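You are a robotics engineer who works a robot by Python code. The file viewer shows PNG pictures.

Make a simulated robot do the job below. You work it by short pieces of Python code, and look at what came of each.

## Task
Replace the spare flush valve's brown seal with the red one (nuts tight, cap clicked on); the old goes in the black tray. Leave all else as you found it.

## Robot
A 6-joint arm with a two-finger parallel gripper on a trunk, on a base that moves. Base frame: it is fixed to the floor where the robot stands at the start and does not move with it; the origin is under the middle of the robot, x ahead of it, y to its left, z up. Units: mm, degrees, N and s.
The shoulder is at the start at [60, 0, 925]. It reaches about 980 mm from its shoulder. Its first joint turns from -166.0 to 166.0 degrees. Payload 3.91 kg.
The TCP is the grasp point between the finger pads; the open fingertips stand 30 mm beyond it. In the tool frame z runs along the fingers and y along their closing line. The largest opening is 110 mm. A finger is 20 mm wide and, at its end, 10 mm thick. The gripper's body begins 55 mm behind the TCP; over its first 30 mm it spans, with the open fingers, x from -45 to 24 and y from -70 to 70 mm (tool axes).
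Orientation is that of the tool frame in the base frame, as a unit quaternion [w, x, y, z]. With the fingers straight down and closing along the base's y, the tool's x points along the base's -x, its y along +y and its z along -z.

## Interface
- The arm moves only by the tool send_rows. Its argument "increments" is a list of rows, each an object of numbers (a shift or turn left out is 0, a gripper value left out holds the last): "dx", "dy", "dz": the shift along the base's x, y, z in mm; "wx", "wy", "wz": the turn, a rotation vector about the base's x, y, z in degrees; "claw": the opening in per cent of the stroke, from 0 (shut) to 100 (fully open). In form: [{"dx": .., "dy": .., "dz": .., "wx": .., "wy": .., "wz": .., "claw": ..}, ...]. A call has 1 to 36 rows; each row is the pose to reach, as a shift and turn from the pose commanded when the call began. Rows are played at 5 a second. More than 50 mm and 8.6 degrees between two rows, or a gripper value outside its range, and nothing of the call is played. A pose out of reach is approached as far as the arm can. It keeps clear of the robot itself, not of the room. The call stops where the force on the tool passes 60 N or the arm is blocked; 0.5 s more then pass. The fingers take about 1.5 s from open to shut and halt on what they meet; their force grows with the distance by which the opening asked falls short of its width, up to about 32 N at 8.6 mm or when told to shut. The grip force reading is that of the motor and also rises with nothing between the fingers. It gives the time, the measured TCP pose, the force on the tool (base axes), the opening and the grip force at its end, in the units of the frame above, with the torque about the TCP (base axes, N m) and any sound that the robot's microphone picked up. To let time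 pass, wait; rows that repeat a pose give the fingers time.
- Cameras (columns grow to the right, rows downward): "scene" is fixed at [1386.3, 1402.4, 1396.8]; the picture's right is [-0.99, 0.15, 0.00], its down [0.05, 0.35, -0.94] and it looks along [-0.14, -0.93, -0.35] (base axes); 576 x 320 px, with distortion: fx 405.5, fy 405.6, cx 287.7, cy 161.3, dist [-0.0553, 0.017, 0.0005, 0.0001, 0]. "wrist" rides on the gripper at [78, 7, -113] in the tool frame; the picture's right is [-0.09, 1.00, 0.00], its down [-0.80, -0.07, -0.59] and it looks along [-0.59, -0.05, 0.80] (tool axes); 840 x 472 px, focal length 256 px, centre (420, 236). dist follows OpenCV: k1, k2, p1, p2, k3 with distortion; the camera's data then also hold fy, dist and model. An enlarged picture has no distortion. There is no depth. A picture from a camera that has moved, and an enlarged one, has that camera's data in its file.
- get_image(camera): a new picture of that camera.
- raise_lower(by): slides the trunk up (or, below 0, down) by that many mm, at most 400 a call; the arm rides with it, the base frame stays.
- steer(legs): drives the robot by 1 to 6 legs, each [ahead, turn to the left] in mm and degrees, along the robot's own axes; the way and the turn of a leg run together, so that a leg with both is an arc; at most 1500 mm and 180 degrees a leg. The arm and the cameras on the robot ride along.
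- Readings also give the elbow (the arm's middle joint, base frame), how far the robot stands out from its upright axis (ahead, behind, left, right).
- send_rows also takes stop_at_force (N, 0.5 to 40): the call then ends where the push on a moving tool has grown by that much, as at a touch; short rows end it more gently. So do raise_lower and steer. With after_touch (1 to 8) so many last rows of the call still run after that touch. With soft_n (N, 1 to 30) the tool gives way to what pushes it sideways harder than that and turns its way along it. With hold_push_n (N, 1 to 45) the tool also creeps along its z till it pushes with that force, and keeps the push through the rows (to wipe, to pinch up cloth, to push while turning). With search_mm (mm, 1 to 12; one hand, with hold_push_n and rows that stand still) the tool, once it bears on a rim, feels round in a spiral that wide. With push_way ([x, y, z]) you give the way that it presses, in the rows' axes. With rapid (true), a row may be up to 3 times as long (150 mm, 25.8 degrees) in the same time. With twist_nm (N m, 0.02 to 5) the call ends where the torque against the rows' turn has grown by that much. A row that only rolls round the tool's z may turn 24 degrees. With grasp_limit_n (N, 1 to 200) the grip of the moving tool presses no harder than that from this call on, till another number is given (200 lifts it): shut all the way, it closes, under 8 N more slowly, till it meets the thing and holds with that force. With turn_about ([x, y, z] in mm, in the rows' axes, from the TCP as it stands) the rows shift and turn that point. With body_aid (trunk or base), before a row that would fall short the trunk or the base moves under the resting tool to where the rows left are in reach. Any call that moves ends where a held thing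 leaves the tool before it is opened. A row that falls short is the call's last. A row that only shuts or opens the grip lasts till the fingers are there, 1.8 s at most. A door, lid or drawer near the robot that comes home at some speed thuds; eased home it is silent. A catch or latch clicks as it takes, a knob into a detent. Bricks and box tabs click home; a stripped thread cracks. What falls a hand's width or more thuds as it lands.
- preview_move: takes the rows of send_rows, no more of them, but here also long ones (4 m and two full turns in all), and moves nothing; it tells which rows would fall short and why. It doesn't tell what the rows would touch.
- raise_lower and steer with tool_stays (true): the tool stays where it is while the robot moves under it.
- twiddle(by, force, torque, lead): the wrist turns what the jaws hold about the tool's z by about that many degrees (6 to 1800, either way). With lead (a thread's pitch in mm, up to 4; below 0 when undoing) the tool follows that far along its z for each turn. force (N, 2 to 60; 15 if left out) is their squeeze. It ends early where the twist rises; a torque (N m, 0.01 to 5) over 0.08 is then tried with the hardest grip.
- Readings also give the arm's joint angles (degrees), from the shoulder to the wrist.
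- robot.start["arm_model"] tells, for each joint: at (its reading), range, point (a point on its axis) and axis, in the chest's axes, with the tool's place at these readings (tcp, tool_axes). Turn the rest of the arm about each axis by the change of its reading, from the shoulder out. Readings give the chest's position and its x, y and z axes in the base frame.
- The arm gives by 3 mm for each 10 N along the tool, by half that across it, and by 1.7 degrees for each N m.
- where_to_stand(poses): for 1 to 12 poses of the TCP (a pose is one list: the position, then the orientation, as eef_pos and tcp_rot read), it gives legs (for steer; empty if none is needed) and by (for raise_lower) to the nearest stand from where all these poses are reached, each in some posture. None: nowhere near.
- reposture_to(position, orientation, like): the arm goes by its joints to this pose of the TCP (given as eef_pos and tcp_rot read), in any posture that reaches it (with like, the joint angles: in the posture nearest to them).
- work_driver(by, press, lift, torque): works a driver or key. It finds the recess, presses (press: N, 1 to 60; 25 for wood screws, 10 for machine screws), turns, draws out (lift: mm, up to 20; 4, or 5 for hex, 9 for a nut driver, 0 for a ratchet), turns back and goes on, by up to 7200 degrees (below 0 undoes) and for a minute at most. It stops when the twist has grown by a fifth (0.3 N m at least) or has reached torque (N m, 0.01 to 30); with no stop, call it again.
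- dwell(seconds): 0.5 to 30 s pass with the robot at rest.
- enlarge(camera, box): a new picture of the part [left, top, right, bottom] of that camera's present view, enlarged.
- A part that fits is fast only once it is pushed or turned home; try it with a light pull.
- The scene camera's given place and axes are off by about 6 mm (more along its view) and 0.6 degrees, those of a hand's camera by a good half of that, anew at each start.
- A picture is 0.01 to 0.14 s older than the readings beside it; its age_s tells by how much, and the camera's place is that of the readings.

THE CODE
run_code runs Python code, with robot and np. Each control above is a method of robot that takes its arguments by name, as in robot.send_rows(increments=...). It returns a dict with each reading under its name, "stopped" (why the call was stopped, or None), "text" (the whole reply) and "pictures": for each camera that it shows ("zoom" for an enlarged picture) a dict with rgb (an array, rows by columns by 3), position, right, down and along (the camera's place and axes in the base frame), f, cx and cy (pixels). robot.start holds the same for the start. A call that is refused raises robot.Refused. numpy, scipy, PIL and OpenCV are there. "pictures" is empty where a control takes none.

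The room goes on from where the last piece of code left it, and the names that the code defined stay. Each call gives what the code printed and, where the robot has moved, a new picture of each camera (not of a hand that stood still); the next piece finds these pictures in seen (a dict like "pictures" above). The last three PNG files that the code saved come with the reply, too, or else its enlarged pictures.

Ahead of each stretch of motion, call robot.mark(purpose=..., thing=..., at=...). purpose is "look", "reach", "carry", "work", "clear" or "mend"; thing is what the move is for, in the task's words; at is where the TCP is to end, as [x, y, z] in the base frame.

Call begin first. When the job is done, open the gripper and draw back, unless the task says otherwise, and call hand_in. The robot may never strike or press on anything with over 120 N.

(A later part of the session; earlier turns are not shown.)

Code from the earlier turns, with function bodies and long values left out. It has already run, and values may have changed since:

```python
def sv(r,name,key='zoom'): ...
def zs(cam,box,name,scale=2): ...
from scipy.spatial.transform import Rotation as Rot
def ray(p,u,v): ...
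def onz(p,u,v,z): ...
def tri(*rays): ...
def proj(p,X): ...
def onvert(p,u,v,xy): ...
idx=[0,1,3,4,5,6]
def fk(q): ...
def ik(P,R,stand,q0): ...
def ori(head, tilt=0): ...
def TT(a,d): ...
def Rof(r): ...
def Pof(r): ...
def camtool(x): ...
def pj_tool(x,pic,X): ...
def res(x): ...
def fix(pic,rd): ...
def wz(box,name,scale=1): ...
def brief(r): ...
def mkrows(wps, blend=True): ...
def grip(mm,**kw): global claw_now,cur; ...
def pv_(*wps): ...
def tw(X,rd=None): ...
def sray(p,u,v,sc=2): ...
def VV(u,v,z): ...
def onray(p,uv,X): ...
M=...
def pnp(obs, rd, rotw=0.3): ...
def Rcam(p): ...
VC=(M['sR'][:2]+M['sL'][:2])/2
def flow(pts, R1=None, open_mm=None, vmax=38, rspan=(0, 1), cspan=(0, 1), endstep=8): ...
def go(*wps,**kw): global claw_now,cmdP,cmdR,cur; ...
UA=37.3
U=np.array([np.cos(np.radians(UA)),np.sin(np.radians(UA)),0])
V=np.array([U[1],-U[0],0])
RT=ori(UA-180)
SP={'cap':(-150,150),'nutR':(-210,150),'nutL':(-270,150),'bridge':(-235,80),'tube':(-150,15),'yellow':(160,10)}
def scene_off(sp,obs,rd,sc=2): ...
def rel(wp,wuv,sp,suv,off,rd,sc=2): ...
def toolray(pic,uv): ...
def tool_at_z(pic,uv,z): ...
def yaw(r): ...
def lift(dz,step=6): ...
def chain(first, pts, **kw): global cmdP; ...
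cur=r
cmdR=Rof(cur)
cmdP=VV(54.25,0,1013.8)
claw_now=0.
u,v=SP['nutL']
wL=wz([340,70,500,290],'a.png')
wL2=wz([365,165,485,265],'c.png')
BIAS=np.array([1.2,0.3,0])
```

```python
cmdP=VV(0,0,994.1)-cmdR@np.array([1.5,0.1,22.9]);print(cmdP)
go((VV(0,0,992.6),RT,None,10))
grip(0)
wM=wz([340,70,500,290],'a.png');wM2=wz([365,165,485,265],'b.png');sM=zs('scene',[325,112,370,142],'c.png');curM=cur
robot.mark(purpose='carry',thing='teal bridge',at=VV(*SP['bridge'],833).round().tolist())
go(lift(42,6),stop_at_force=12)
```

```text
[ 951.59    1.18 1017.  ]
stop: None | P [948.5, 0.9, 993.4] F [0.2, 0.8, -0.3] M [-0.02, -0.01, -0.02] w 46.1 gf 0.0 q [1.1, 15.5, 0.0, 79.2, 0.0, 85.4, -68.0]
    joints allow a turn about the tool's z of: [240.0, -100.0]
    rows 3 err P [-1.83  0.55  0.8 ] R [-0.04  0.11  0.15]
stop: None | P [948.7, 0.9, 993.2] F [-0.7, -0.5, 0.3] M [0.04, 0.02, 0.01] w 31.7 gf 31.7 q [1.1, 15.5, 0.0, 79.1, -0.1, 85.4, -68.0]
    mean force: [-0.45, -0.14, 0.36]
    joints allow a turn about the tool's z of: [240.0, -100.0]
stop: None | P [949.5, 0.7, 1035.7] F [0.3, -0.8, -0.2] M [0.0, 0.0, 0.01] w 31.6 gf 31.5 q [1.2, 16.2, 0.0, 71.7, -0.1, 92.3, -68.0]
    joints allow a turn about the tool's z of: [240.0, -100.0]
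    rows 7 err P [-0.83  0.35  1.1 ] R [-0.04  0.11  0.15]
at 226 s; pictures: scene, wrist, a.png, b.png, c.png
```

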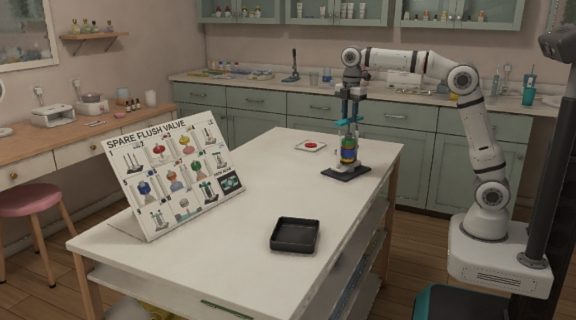

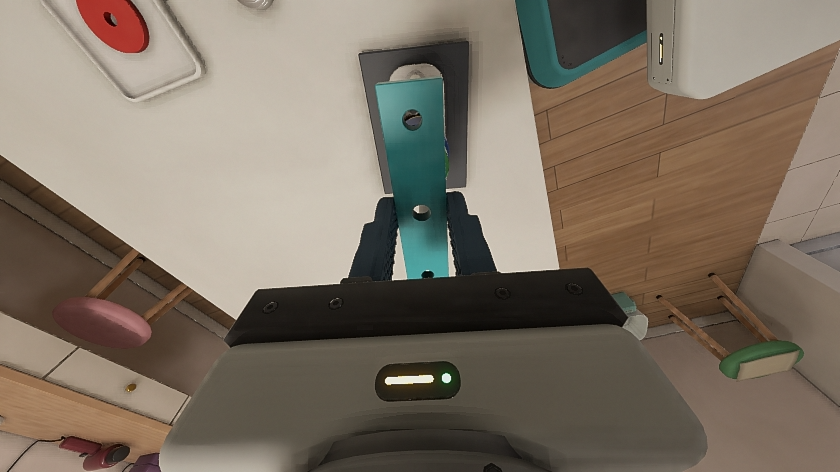

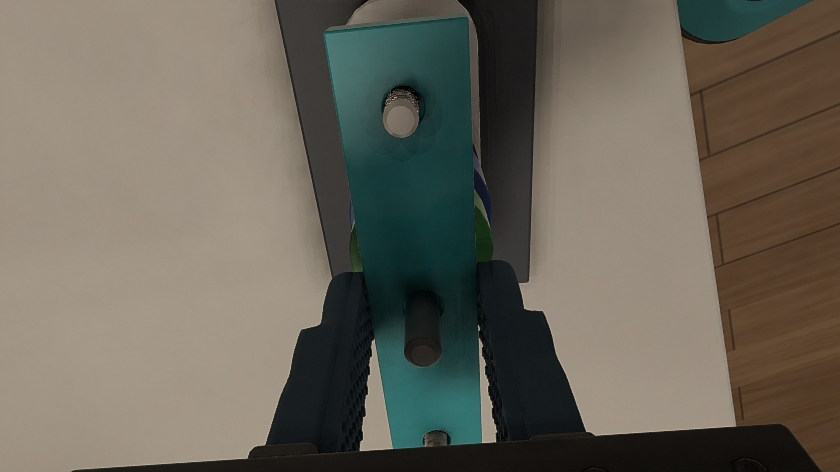

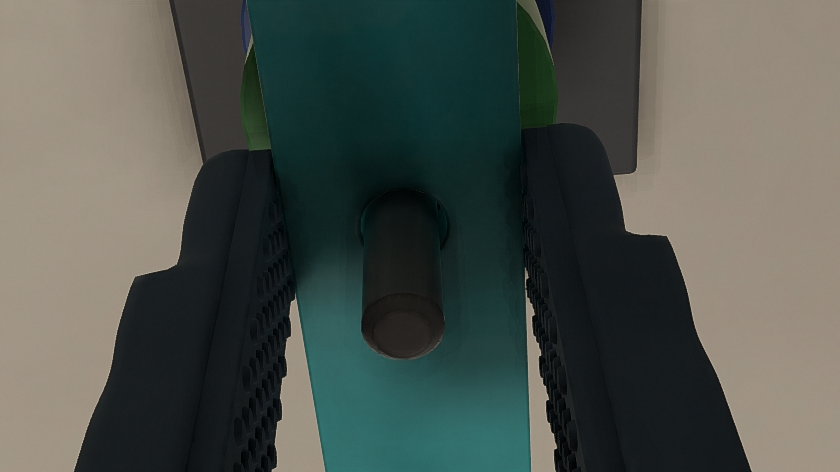

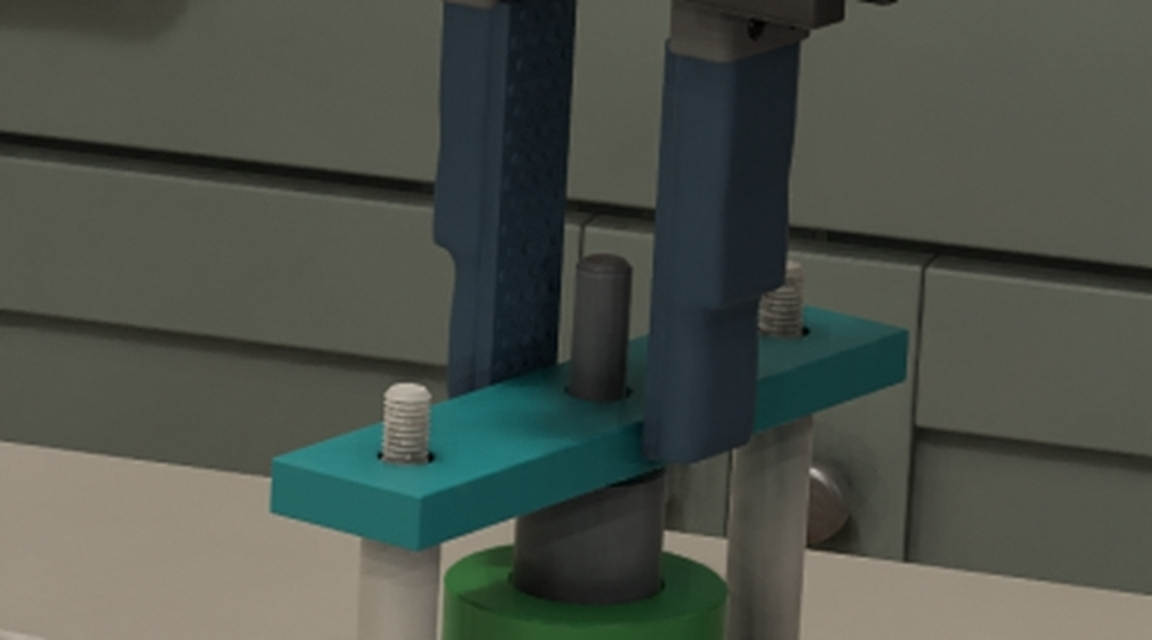

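```python
wN=wz([340,70,500,290],'a.png');sN=zs('scene',[325,112,370,142],'c.png');curN=cur;cmdN=cmdP.copy()
u,v=SP['bridge']
r=go(*flow([VV(-50,75,1045),VV(u,v,1000),VV(u,v,840)],RT))
r=go((VV(u,v,828),None,None,2),stop_at_force=3)
```

```text
stop: None | P [812.2, -205.6, 841.7] F [-0.4, 0.0, -0.6] M [-0.01, 0.03, -0.02] w 31.6 gf 32.1 q [27.4, 25.3, 0.0, 88.4, -0.1, 66.3, -94.2]
    joints allow a turn about the tool's z of: [260.0, -70.0]
    rows 13 err P [0.32 0.1  1.7 ] R [-0.04  0.11  0.15]
stop: stopped in row 6: the force on the tool changed by as much as was asked; the commanded pose now lies on the row's line, as far along as the tool got | P [811.0, -206.1, 833.2] F [-0.4, 0.2, 0.3] M [0.05, -0.07, 0.01] w 31.6 gf 31.2 q [27.5, 25.7, 0.0, 89.1, -0.1, 65.2, -94.3]
    joints allow a turn about the tool's z of: [260.0, -70.0]
    stopped in row 6: the force on the tool changed by as much as was asked; the commanded pose now lies on the row's line, as far along as the tool got
    rows 6 err P [-0.88 -0.4   5.2 ] R [-0.04  0.11  0.15]
at 231 s; pictures: scene, wrist, a.png, c.png
```

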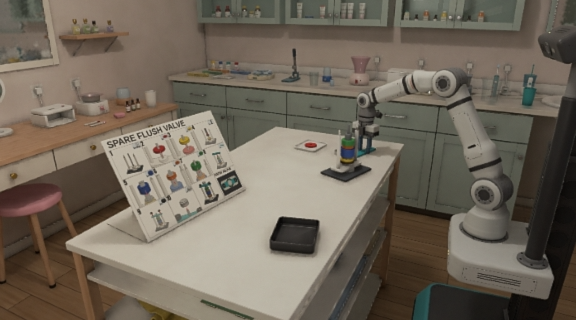

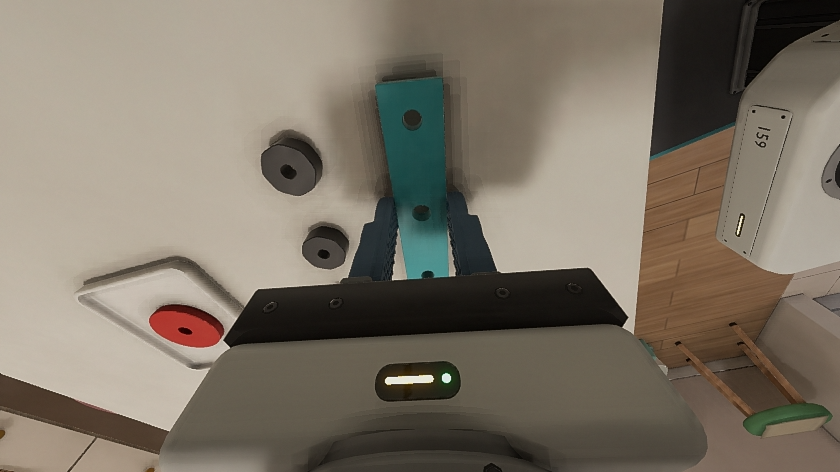

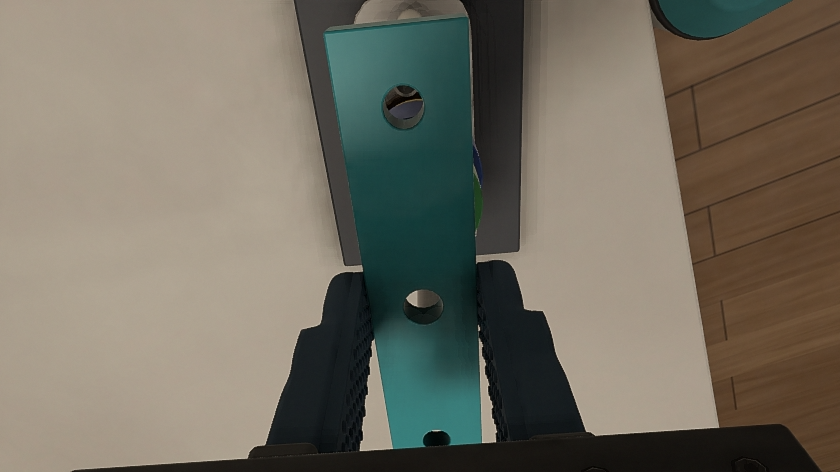

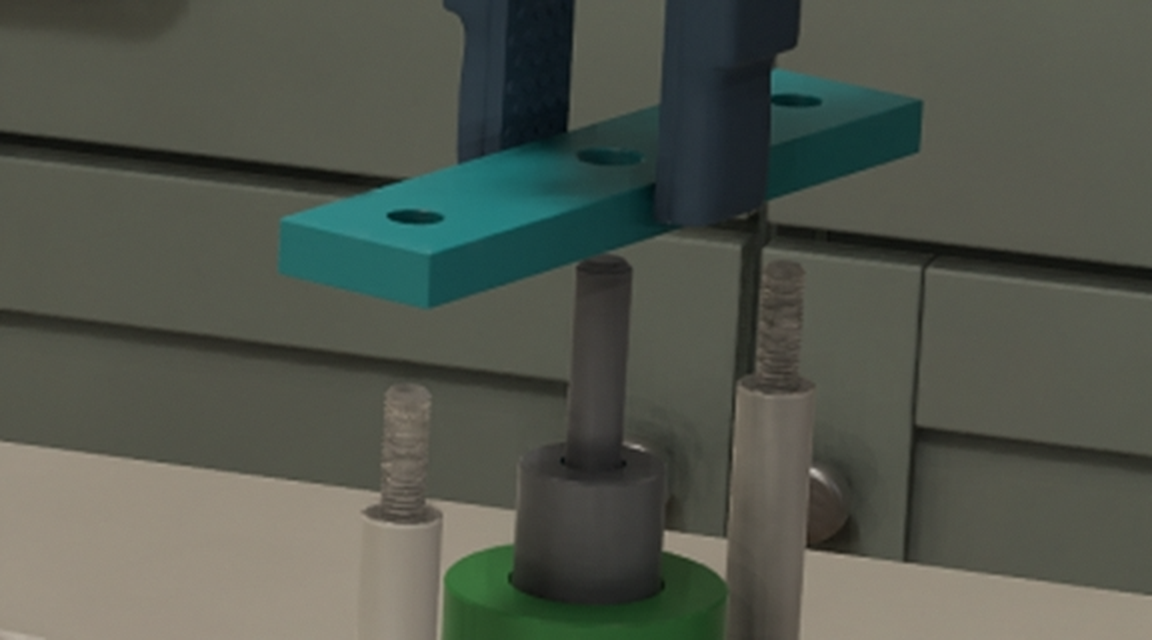

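```python
cmdP[2]=833.0;bridgeP=cmdP.copy()
robot.mark(purpose='clear',thing='teal bridge',at=VV(-235,80,870).round().tolist())
grip(42)
robot.mark(purpose='reach',thing='grey tube with its rings',at=VV(0,0,971).round().tolist())
go(*flow([VV(-235,80,1010),VV(-15,15,1090),VV(0,0,1040),VV(0,0,1005)],RT))
sO=zs('scene',[325,112,370,142],'b.png');curO=cur
wO=wz([365,145,485,265],'c.png')
```

```text
stop: None | P [811.1, -206.2, 832.9] F [-0.1, -0.5, -0.4] M [-0.04, 0.01, 0.01] w 42.4 gf 0.0 q [27.5, 25.7, 0.0, 89.1, -0.1, 65.2, -94.3]
    mean force: [0.09, -0.03, 0.29]
    joints allow a turn about the tool's z of: [260.0, -70.0]
stop: None | P [948.4, 1.1, 1005.7] F [-0.5, -0.4, 0.5] M [-0.03, 0.01, -0.02] w 42.4 gf 0.1 q [1.1, 15.4, 0.0, 77.3, 0.0, 87.4, -67.9]
    joints allow a turn about the tool's z of: [240.0, -100.0]
    rows 15 err P [-1.93  0.75  0.7 ] R [-0.04  0.11  0.15]
at 235 s; pictures: scene, wrist, b.png, c.png
```

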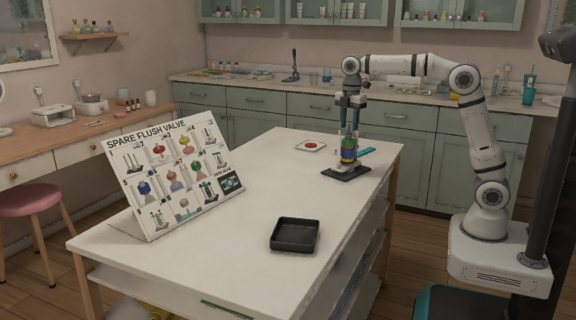

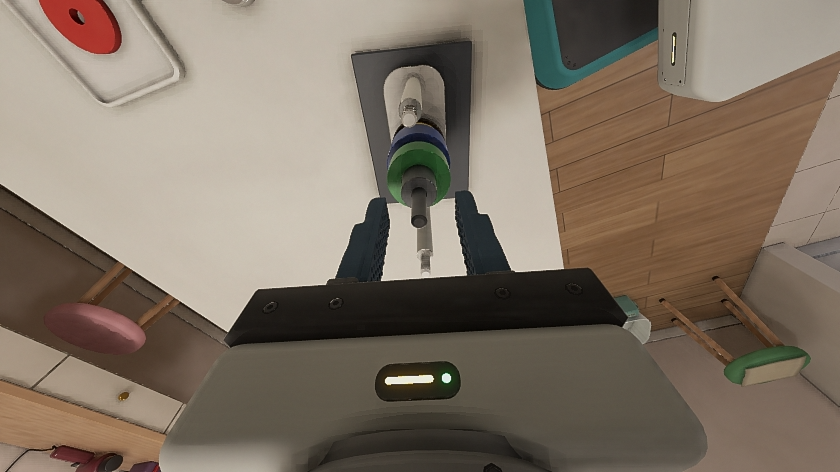

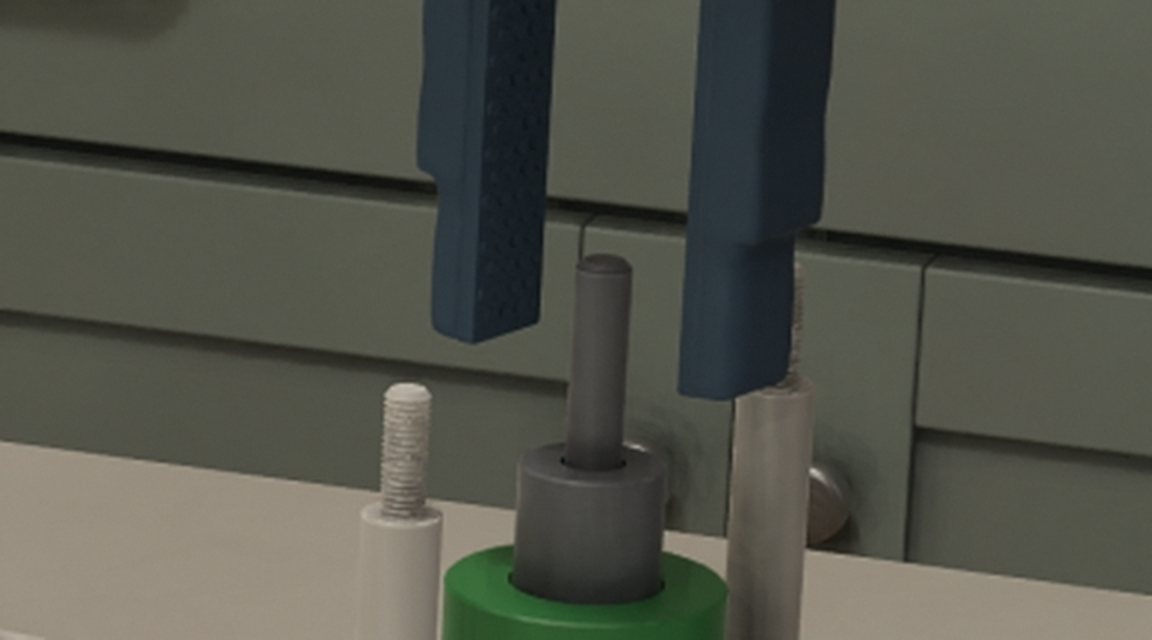

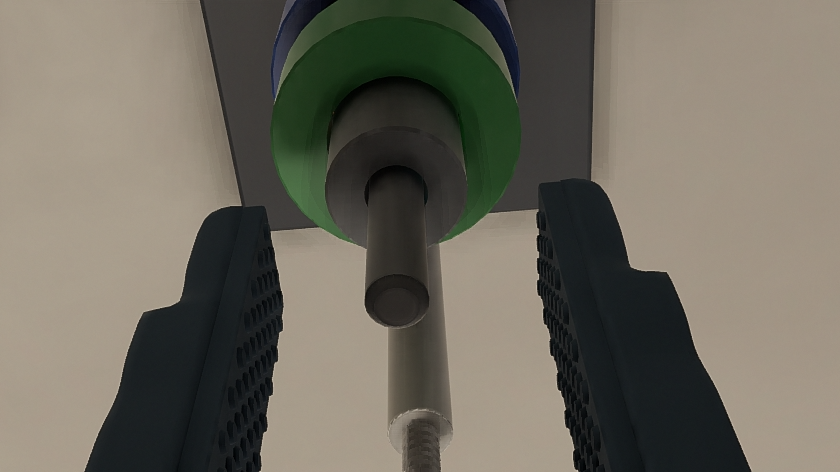

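```python
Xt=tool_at_z(wO,(397,304),12.8)-BIAS;print(Xt,tool_at_z(wO,(396,192),48.4)-BIAS)
Xt=np.array([0.3*0+Xt[0],Xt[1],12.8])
cmdP=VV(0,0,994.1)-cmdR@Xt;print(cmdP)
go((VV(0,0,970.5),RT,None,10))
grip(0)
wP=wz([365,145,485,295],'a.png');curP=cur;sP0=zs('scene',[325,112,370,142],'c.png')
robot.mark(purpose='carry',thing='grey tube with its rings',at=VV(*SP['tube'],910).round().tolist())
go(lift(30,6),stop_at_force=12)
sP=zs('scene',[312,120,387,180],'b.png')
```

```text
[-1.13 -1.7  12.8 ] [-0.24 -1.88 48.4 ]
[ 948.4     1.01 1006.9 ]
stop: None | P [952.3, -1.3, 970.0] F [-0.1, -0.5, 0.1] M [0.02, 0.03, 0.02] w 42.4 gf 0.0 q [1.1, 15.9, 0.0, 82.2, -0.1, 82.0, -67.9]
    joints allow a turn about the tool's z of: [240.0, -100.0]
    rows 4 err P [ 1.97 -1.65 -0.5 ] R [-0.04  0.11  0.15]
stop: None | P [951.8, -0.9, 969.8] F [-2.5, 3.4, -0.2] M [-0.01, 0.01, -0.04] w 24.8 gf 31.9 q [1.1, 16.0, 0.0, 82.2, 0.0, 82.1, -67.9]
    mean force: [-1.11, 1.28, 0.06]
    joints allow a turn about the tool's z of: [240.0, -100.0]
stop: None | P [951.3, 1.2, 1000.0] F [-0.1, 2.4, -1.5] M [0.06, 0.01, 0.03] w 24.8 gf 31.8 q [1.1, 15.9, 0.0, 77.6, 0.0, 86.8, -68.0]
    joints allow a turn about the tool's z of: [240.0, -100.0]
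    rows 5 err P [ 0.97  0.85 -0.5 ] R [0.04 0.25 0.15]
at 239 s; pictures: scene, wrist, a.png, c.png, b.png
```

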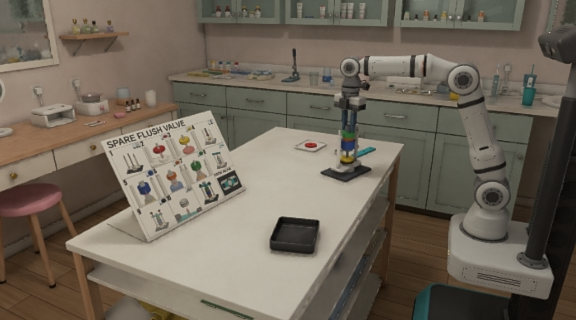

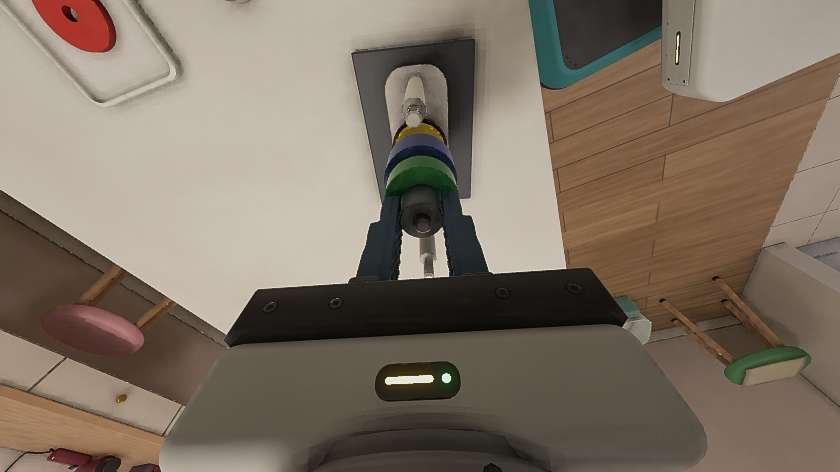

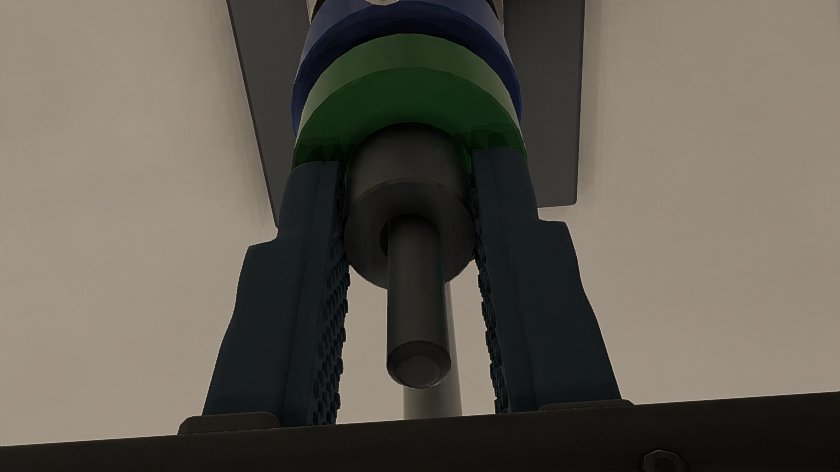

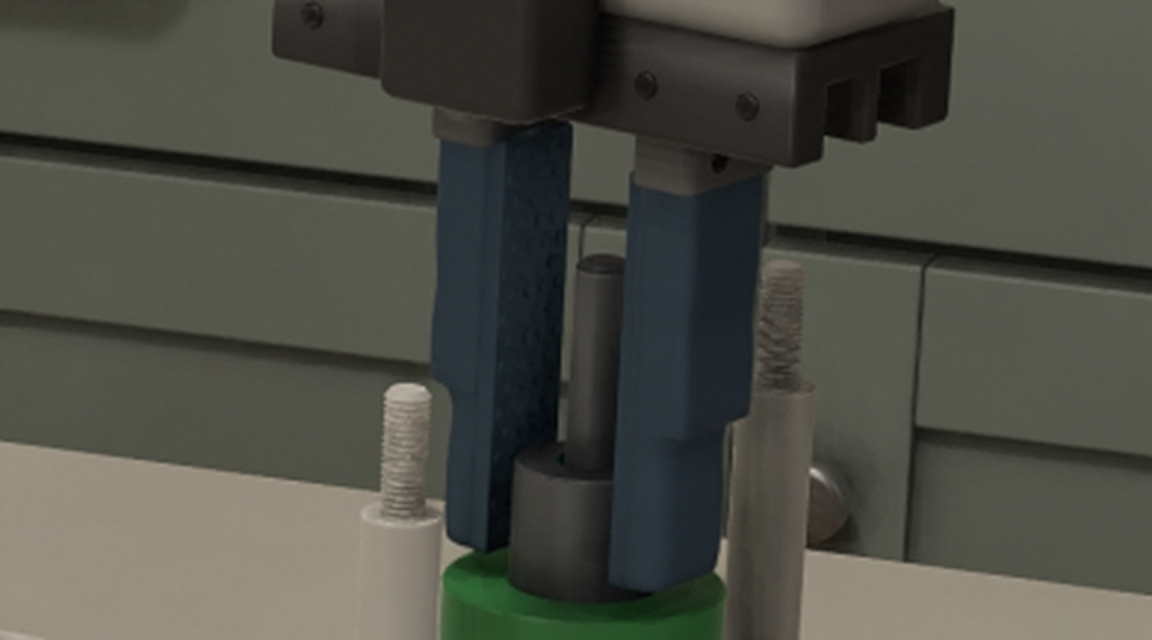

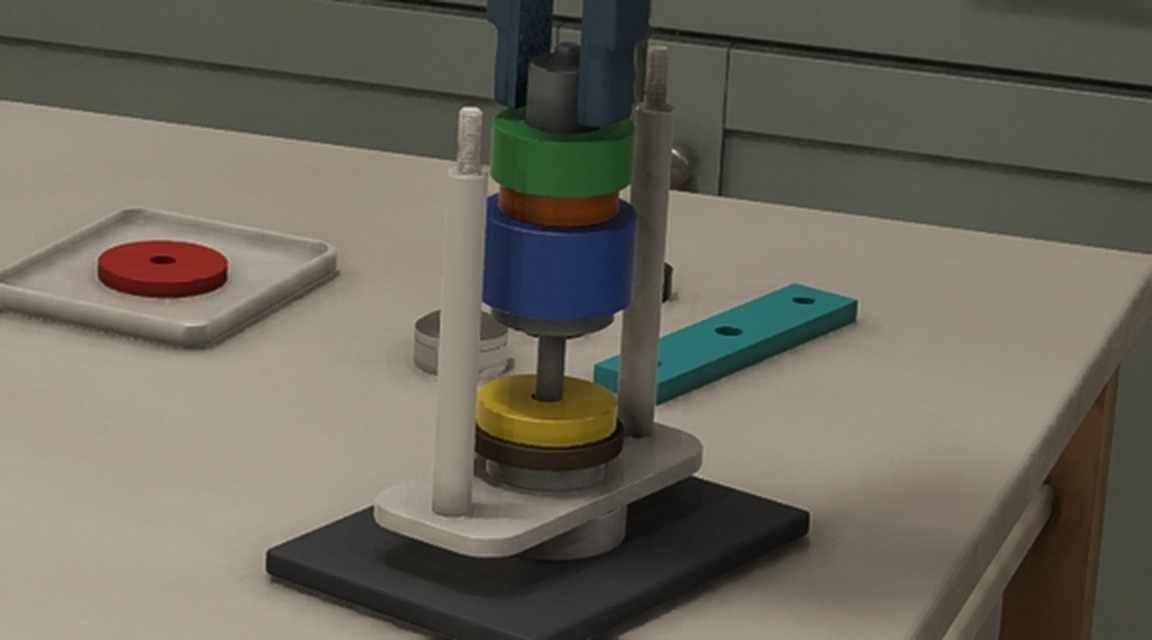

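```python
RODTOP=VV(0,0,994.1)
SOFF=(np.array([604.5,262])/2-proj(sO,RODTOP))/sO['f'];print(SOFF*4325)
def sv_(p,u,v,xy=None,sc=2): return onvert(p,u/sc-SOFF[0]*p['f'],v/sc-SOFF[1]*p['f'],VC if xy is None else xy)
print('yellow top',sv_(sP,548,398),'flange bottom',sv_(sP,553,320), 'brown top',sv_(sP,548,428),'brown bottom',sv_(sP,548,447))
go((cmdP+[-0.4,0.6,8],None,None,8),(cmdP+[-0.4,0.6,112],None,None,13))
wQ=wz([345,105,505,265],'a.png');sQ=zs('scene',[325,100,385,140],'b.png');curQ=cur;cmdQ=cmdP.copy()
```

```text
[  4.37 -17.95]
yellow top [950.92   0.17 863.46] flange bottom [950.66   0.25 893.07] brown top [950.37   0.34 852.  ] brown bottom [950.02   0.45 844.71]
stop: None | P [951.4, -1.5, 1112.8] F [-0.5, 0.5, -0.6] M [-0.03, 0.04, -0.02] w 24.8 gf 32.3 q [1.2, 20.2, 0.0, 53.5, -0.1, 106.4, -68.0]
    joints allow a turn about the tool's z of: [240.0, -100.0]
    rows 10 err P [ 1.47 -2.45  0.3 ] R [-0.04  0.11  0.15]
at 241 s; pictures: scene, wrist, a.png, b.png
```

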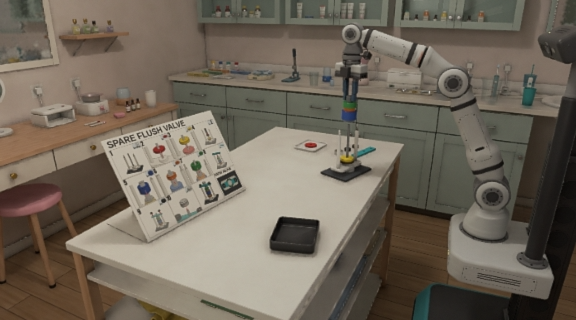

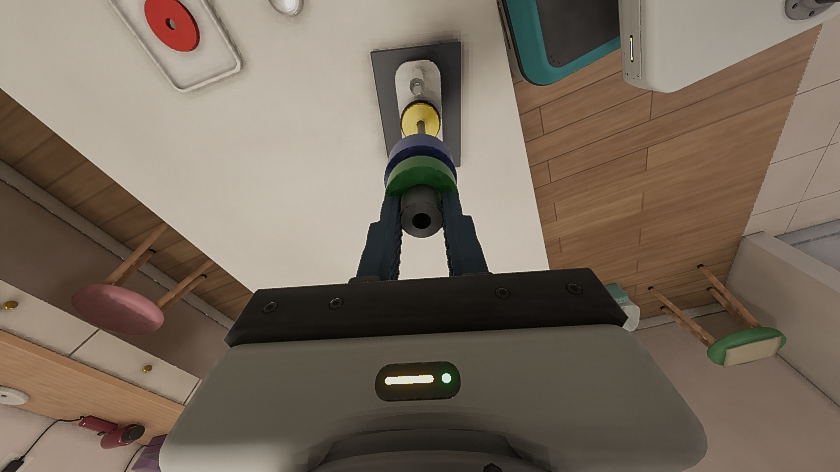

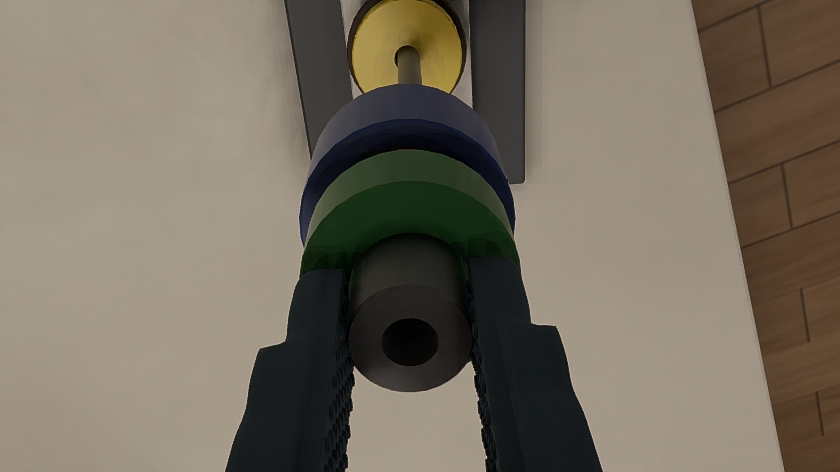

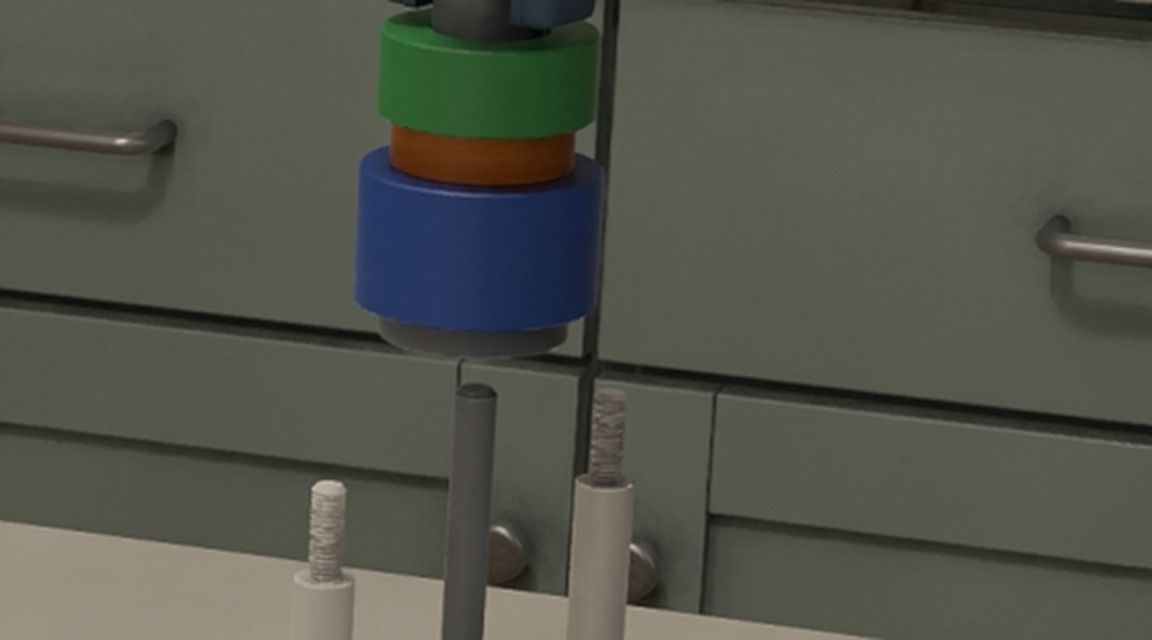

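```python
u,v=SP['tube']
r=go(*flow([VV(-100,10,1116),VV(u,v,1095),VV(u,v,1000),VV(u,v,916)],RT,vmax=28))
r=go((VV(u,v,903),None,None,2),stop_at_force=3)
wR=wz([345,105,505,265],'a.png');sR=zs('scene',[322,120,397,180],'b.png')
```

```text
stop: None | P [840.3, -105.7, 915.3] F [-0.2, 0.7, 0.1] M [0.01, 0.0, 0.01] w 24.8 gf 32.2 q [18.2, 13.7, 0.0, 93.6, -0.1, 72.7, -85.0]
    joints allow a turn about the tool's z of: [250.0, -80.0]
    rows 13 err P [ 0.2  -3.22 -0.7 ] R [-0.04  0.11  0.15]
stop: stopped in row 7: the force on the tool changed by as much as was asked; the commanded pose now lies on the row's line, as far along as the tool got | P [841.2, -104.2, 906.9] F [-0.7, 1.2, 0.7] M [0.02, 0.01, 0.0] w 24.8 gf 31.9 q [18.1, 14.2, 0.0, 94.5, -0.1, 71.5, -84.9]
    joints allow a turn about the tool's z of: [250.0, -80.0]
    stopped in row 7: the force on the tool changed by as much as was asked; the commanded pose now lies on the row's line, as far along as the tool got
    rows 7 err P [ 1.1  -1.72  3.9 ] R [-0.04  0.11  0.15]
at 246 s; pictures: scene, wrist, a.png, b.png
```

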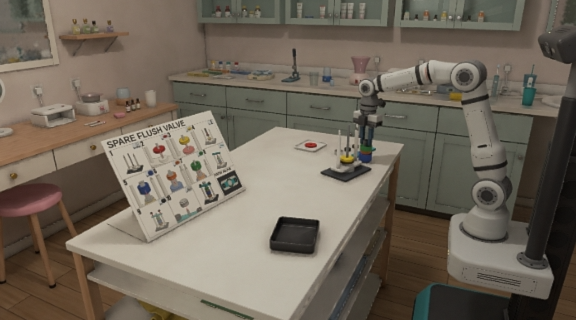

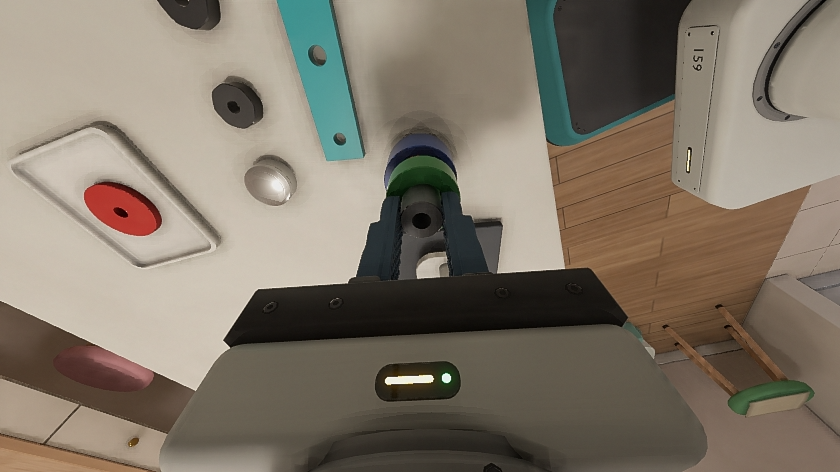

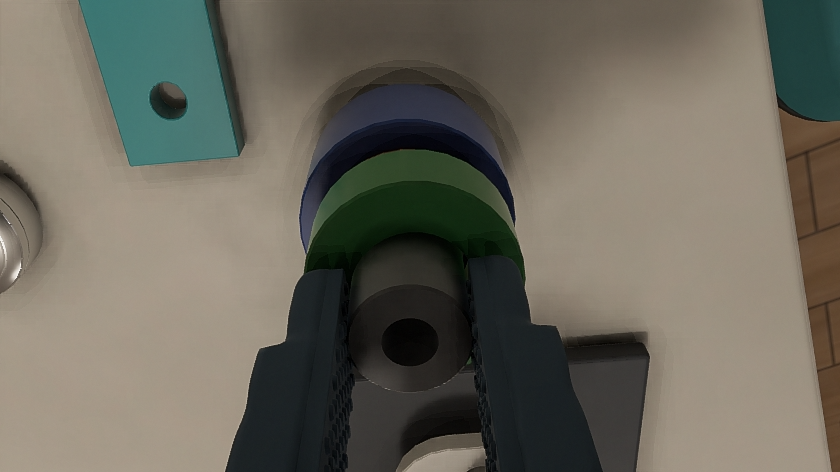

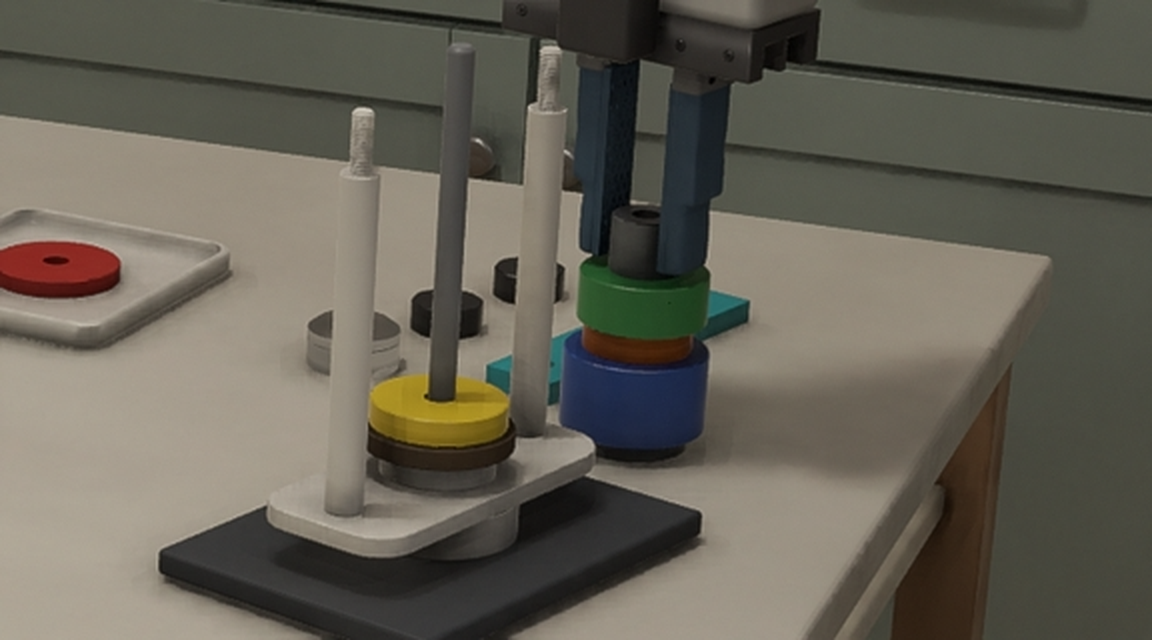

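```python
sS=zs('scene',[334,151,364,171],'a.png')
cmdP[2]=907.3;tubeP=cmdP.copy()
ZT=800.5
def box(x0,x1,y0,y1,z0,z1,s=5):
    g=np.stack(np.meshgrid(*[np.linspace(a,b,max(2,int(abs(b-a)/s)+1)) for a,b in [(x0,x1),(y0,y1),(z0,z1)]]),-1).reshape(-1,3)
    m=(g==g.min(0)).any(1)|(g==g.max(0)).any(1);return g[m]
def hand(w):
    h=w/2+0.5;p=[]
    for s in (1,-1):
        p+=[box(-10,10,s*h,s*(h+10),2,30,2.5),box(-10,10,s*h,s*(h+17),-55,2,3)]
    p+=[box(-24,24,-70,70,-115,-55),box(-45,-24,-30,30,-110,-55),box(66,104,-12,26,-142,-104),box(30,70,-8,20,-128,-118)]
    th=np.linspace(0,2*np.pi,30)
    p+=[np.array([[50*np.cos(t),50*np.sin(t),z] for t in th for z in np.arange(-255,-115,10)])]
    return np.concatenate(p)
def cyld(p,c,r,z0,z1):
    dr=np.linalg.norm(p[:,:2]-np.array(c)[:2],axis=1)-r;dz=np.maximum(z0-p[:,2],p[:,2]-z1)
    return np.where((dr>0)&(dz>0),np.hypot(dr,dz),np.maximum(dr,dz)).min()
OBS={'rod':(VV(0,0,0),5,800,995),'postR':(VV(-54.25,0,0),7,800,985),'postL':(VV(54.25,0,0),7,800,985),'tube':(VV(*SP['tube'],0),27,800,897),'cap':(VV(*SP['cap'],0),19,800,820)}
def check(wps,verbose=True):
    q=np.array(cur['joint angles'])[idx];st=(454.6,292.7,-29.57,814.9);w=claw_now*1.1 if claw_now>0 else cur['width'];Rk=cmdR
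    Rc=Rot.from_euler('z',st[2],degrees=True).as_matrix();best={}
    for i,wp in enumerate(wps):
        Pk=np.array(wp[0]);Rk=wp[1] if wp[1] is not None else Rk
        if wp[2]: w=wp[2]
        q,e=ik(Pk,Rk,st,q);pts=hand(w)@Rk.T+Pk
        j=[Rc@x+[st[0],st[1],st[3]] for x in fk(q)[2]]
        fa=np.array([j[3]+(j[4]-j[3])*t for t in np.linspace(-0.3,1,12)])
        d={k:min(cyld(pts,*o),cyld(fa,*o)-55) for k,o in OBS.items()};d['table']=pts[:,2].min()-ZT
        k=min(d,key=d.get)
        if verbose: print(i,np.round([(Pk-VV(0,0,0))@U,(Pk-VV(0,0,0))@V,Pk[2]]),q.round(0),round(e,1),k,round(d[k],1))
TH=48;RS=ori(UA-90,TH)
def tcp_for(c,R): return np.array(c)-R@np.array([-10,0,30.])   # lowest fingertip corner at c
GY=tcp_for(VV(0,0,854.2),RS);pre=GY-RS[:,2]*45
w=chain([lift(30,15)],[VV(-145,-10,985),VV(-60,-150,985),GY-RS[:,2]*110,pre],R1=RS,open_mm=58,rspan=(0.03,0.8))
check(w+[(GY,RS,58,10)])
pv_(*w)
```

```text
0 [-150.   15.  937.] [ 18.  13.  91.  -0.  76. -85.] 0.0 tube 10.3
1 [-148.    7.  950.] [ 17.  11.  92.  -1.  76. -86.] 0.0 tube 22.9
2 [-143.   -6.  963.] [ 15.   8.  94.  -4.  75. -89.] 0.0 tube 35.2
3 [-136.  -20.  972.] [ 13.   4.  97.  -7.  73. -93.] 0.0 postR 44.0
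4 [-128.  -36.  979.] [ 10.   1. 100. -10.  70. -95.] 0.0 postR 51.1
5 [-119.  -51.  983.] [  7.  -3. 104. -13.  67. -98.] 0.0 postR 48.6
6 [-110.  -67.  985.] [  4.  -6. 108. -17.  64. -99.] 0.0 postR 52.6
7 [-100.  -83.  985.] [   1.   -9.  112.  -20.   62. -101.] 0.0 postR 59.1
8 [-90. -99. 985.] [  -3.  -12.  116.  -24.   59. -102.] 0.0 postR 63.8
9 [ -78. -113.  984.] [  -6.  -15.  119.  -28.   57. -102.] 0.0 postR 71.8
10 [ -64. -125.  982.] [ -11.  -17.  122.  -32.   55. -102.] 0.0 postR 82.4
11 [ -48. -131.  977.] [ -15.  -18.  124.  -37.   52. -102.] 0.0 postR 92.1
12 [ -32. -125.  971.] [ -17.  -17.  126.  -41.   48. -103.] 0.0 rod 86.3
13 [ -20. -113.  963.] [ -17.  -15.  127.  -46.   43. -104.] 0.0 rod 76.4
14 [ -11. -100.  954.] [ -16.  -14.  129.  -51.   37. -105.] 0.0 postR 64.7
15 [ -5. -86. 943.] [ -15.  -11.  128.  -54.   34. -103.] 0.0 postR 51.3
16 [ -2. -72. 932.] [ -14.   -9.  128.  -57.   32. -101.] 0.0 postR 38.4
17 [ -0. -58. 920.] [-13.  -6. 128. -59.  30. -99.] 0.0 postR 25.8
18 [ -0. -49. 912.] [-12.  -5. 127. -61.  29. -97.] 0.0 postR 17.9
19 [ -0. -16. 882.] [ -9.   2. 126. -69.  25. -90.] 0.0 postR 3.7
20 every row is in reach
at 246 s; pictures: scene, wrist, a.png
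```

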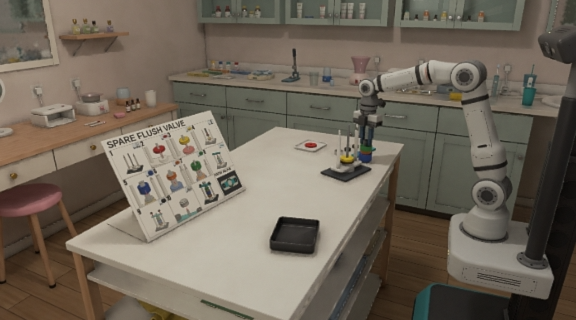

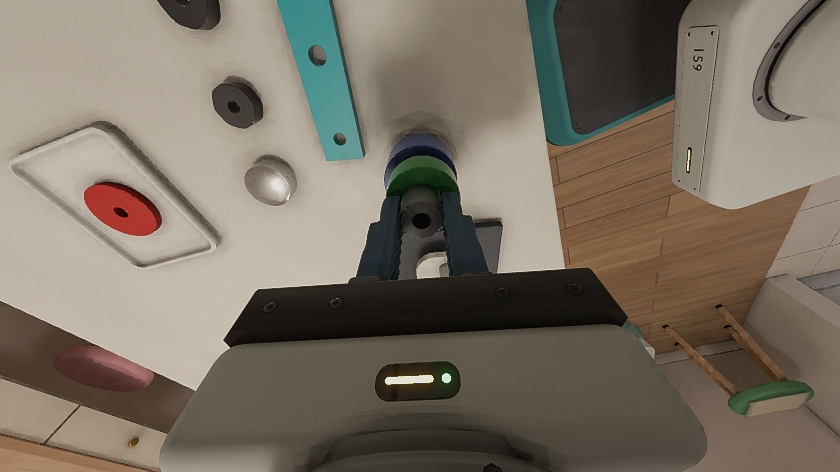

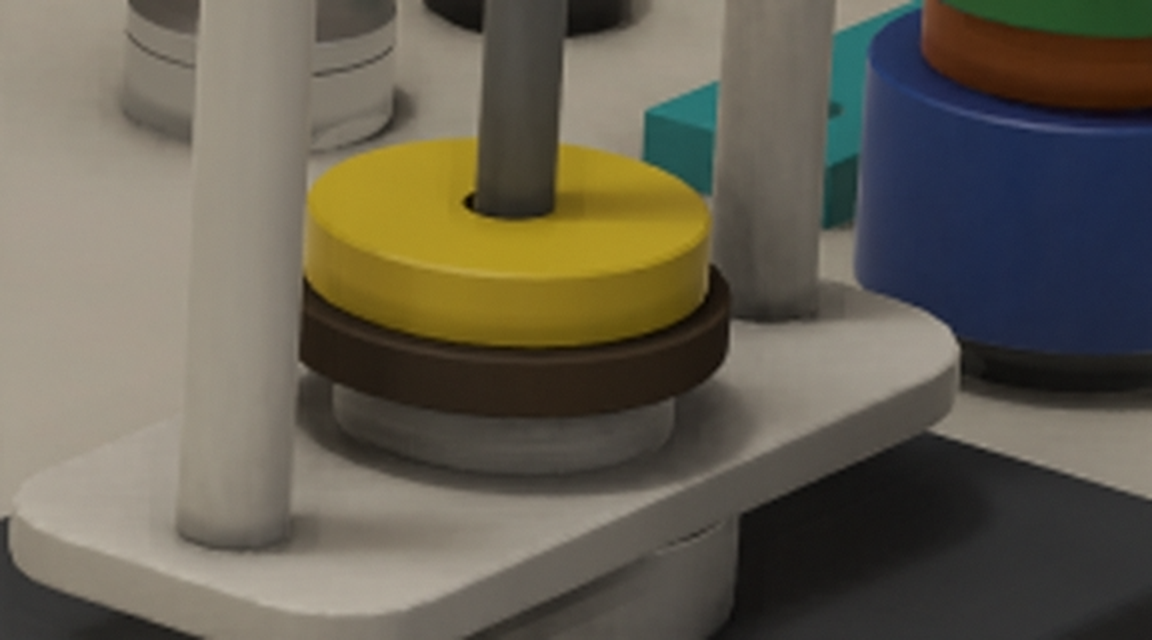

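```python
print(sv_(sS,509,205),sv_(sS,506,276),sv_(sS,505,342))
GY=tcp_for(VV(0,0,855.8),RS);pre=GY-RS[:,2]*32
robot.mark(purpose='clear',thing='grey tube with its rings',at=VV(-150,15,940).round().tolist())
grip(42)
w=chain([lift(30,15)],[VV(-142,-10,975),VV(-60,-115,975),GY-RS[:,2]*85,pre],R1=RS,open_mm=57,rspan=(0.03,0.85),cspan=(0.1,0.5))
check(w)
robot.mark(purpose='reach',thing='yellow washer',at=GY.round().tolist())
go(*w)
wT=wz([345,125,505,275],'a.png');sT=zs('scene',[330,141,375,171],'b.png');curT=cur
```

```text
[951.3    0.05 863.85] [951.21   0.08 854.44] [950.9    0.17 845.68]
stop: None | P [841.3, -104.2, 906.6] F [-0.4, 0.0, 0.0] M [-0.02, 0.02, 0.03] w 41.9 gf 0.0 q [18.1, 14.2, 0.0, 94.5, -0.1, 71.4, -84.9]
    mean force: [0.24, -0.36, 0.53]
    joints allow a turn about the tool's z of: [250.0, -80.0]
0 [-150.   15.  937.] [ 18.  13.  91.  -0.  76. -85.] 0.0 tube 10.3
1 [-147.    6.  949.] [ 17.  11.  92.  -1.  76. -86.] 0.0 tube 21.4
2 [-140.   -6.  959.] [ 15.   8.  94.  -4.  74. -89.] 0.0 tube 32.7
3 [-133.  -19.  966.] [ 13.   5.  97.  -7.  72. -92.] 0.0 postR 36.7
4 [-124.  -32.  971.] [ 10.   2. 101. -10.  69. -95.] 0.0 postR 36.5
5 [-114.  -45.  974.] [  7.  -1. 104. -14.  66. -97.] 0.0 postR 26.6
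6 [-104.  -59.  975.] [  4.  -4. 108. -17.  63. -99.] 0.0 postR 26.3
7 [-93. -72. 975.] [   1.   -7.  111.  -21.   60. -100.] 0.0 postR 30.3
8 [-81. -84. 974.] [  -3.   -9.  115.  -24.   57. -101.] 0.0 postR 34.1
9 [-68. -94. 972.] [  -6.  -11.  118.  -28.   55. -101.] 0.0 postR 44.7
10 [ -53. -101.  968.] [ -10.  -13.  120.  -33.   52. -101.] 0.0 postR 58.0
11 [ -38. -100.  962.] [ -13.  -12.  123.  -37.   48. -101.] 0.0 rod 57.0
12 [-25. -93. 954.] [ -14.  -12.  124.  -42.   44. -102.] 0.0 rod 52.6
13 [-14. -84. 945.] [ -14.  -10.  126.  -48.   39. -102.] 0.0 rod 48.0
14 [ -7. -72. 935.] [ -13.   -9.  128.  -55.   33. -102.] 0.0 postR 38.1
15 [ -3. -60. 924.] [ -13.   -7.  128.  -58.   31. -100.] 0.0 postR 26.9
16 [ -0. -48. 913.] [-12.  -5. 127. -61.  29. -97.] 0.0 postR 17.2
17 [ -0. -39. 905.] [-11.  -3. 127. -63.  28. -96.] 0.0 postR 11.5
stop: None | P [928.4, 31.6, 903.7] F [0.0, 0.6, 0.3] M [-0.01, -0.01, 0.0] w 56.8 gf 0.0 q [-10.9, -2.6, 0.0, 126.6, -62.8, 27.7, -95.7]
    joints allow a turn about the tool's z of: [260.0, -70.0]
    rows 19 err P [ 1.93 -0.08 -1.02] R [0.11 0.14 0.05]
at 251 s; pictures: scene, wrist, a.png, b.png
```

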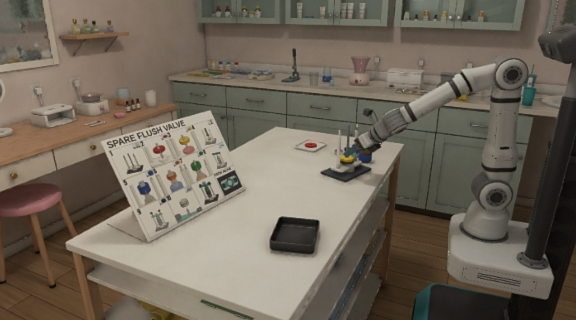

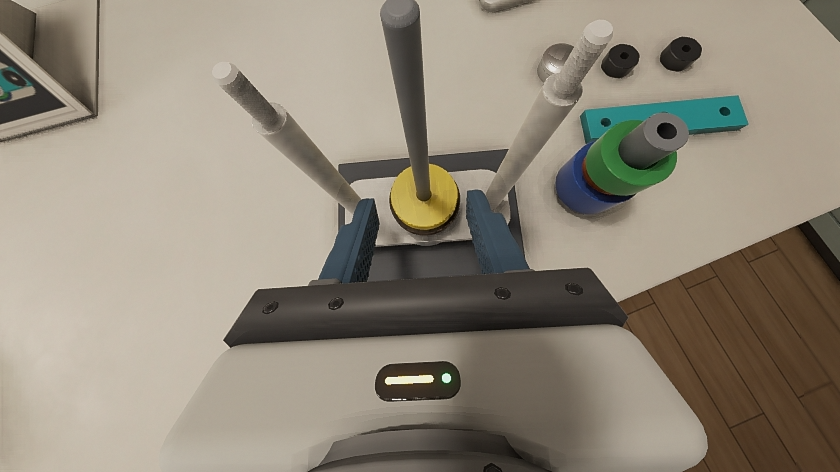

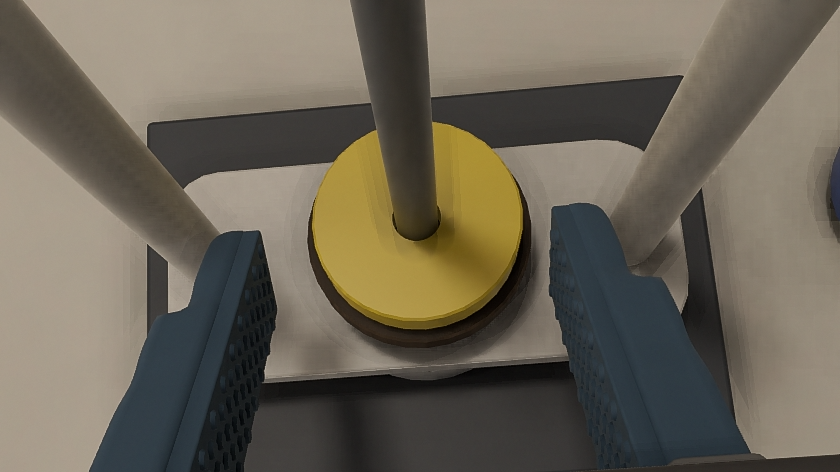

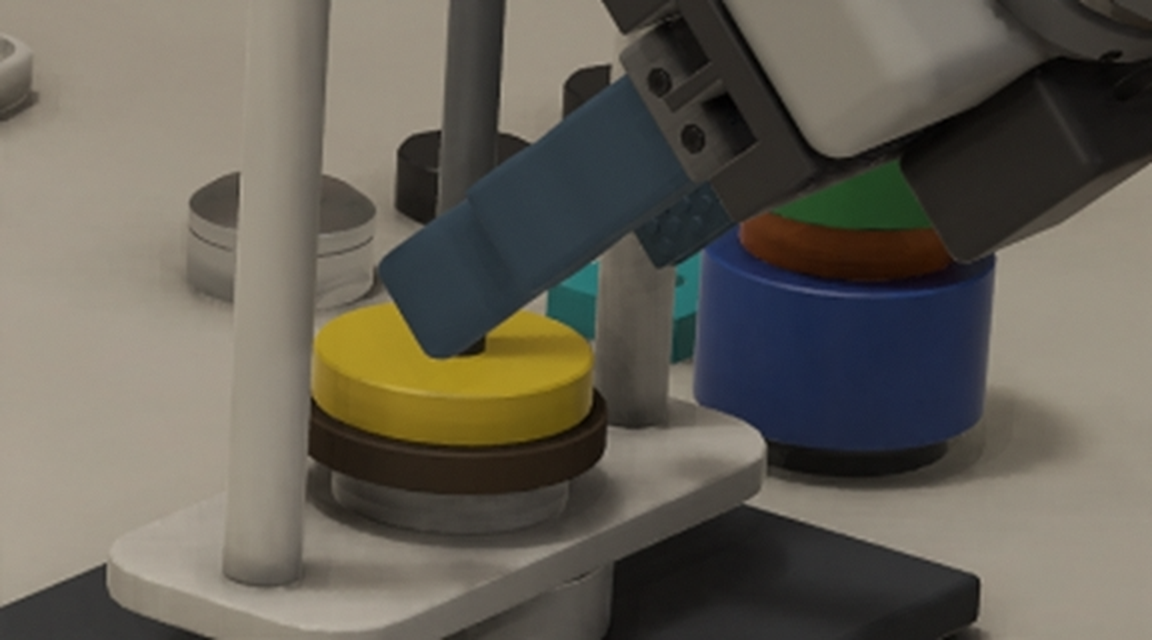

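```python
a1=wz([190,45,290,105],'a.png');a2=wz([350,0,450,55],'b.png');a3=wz([550,5,650,65],'c.png')
for p_,X in [(a1,M['sL']),(a2,RODTOP),(a3,M['sR'])]: print(proj(p_,X))
for X in [VV(0,0,863.6),M['pLf'],M['pRf']]: print(proj(wT,X))
def sproj(p,X,sc=2): return (proj(p,X)+SOFF*p['f'])*sc
for c in [(-10,-39,30),(10,-39,30),(-10,-31,30),(10,-31,30)]: print(c,sproj(sT,cmdP+cmdR@np.array(c)))
```

```text
[249.71 144.4 ]
[394.55  32.2 ]
[435.88 122.74]
[415.9  221.84]
[146.03 121.  ]
[680.28  75.42]
(-10, -39, 30) [439.88 363.02]
(10, -39, 30) [381.81 264.2 ]
(-10, -31, 30) [467.53 351.61]
(10, -31, 30) [409.6  253.17]
at 251 s; pictures: a.png, b.png, c.png
```

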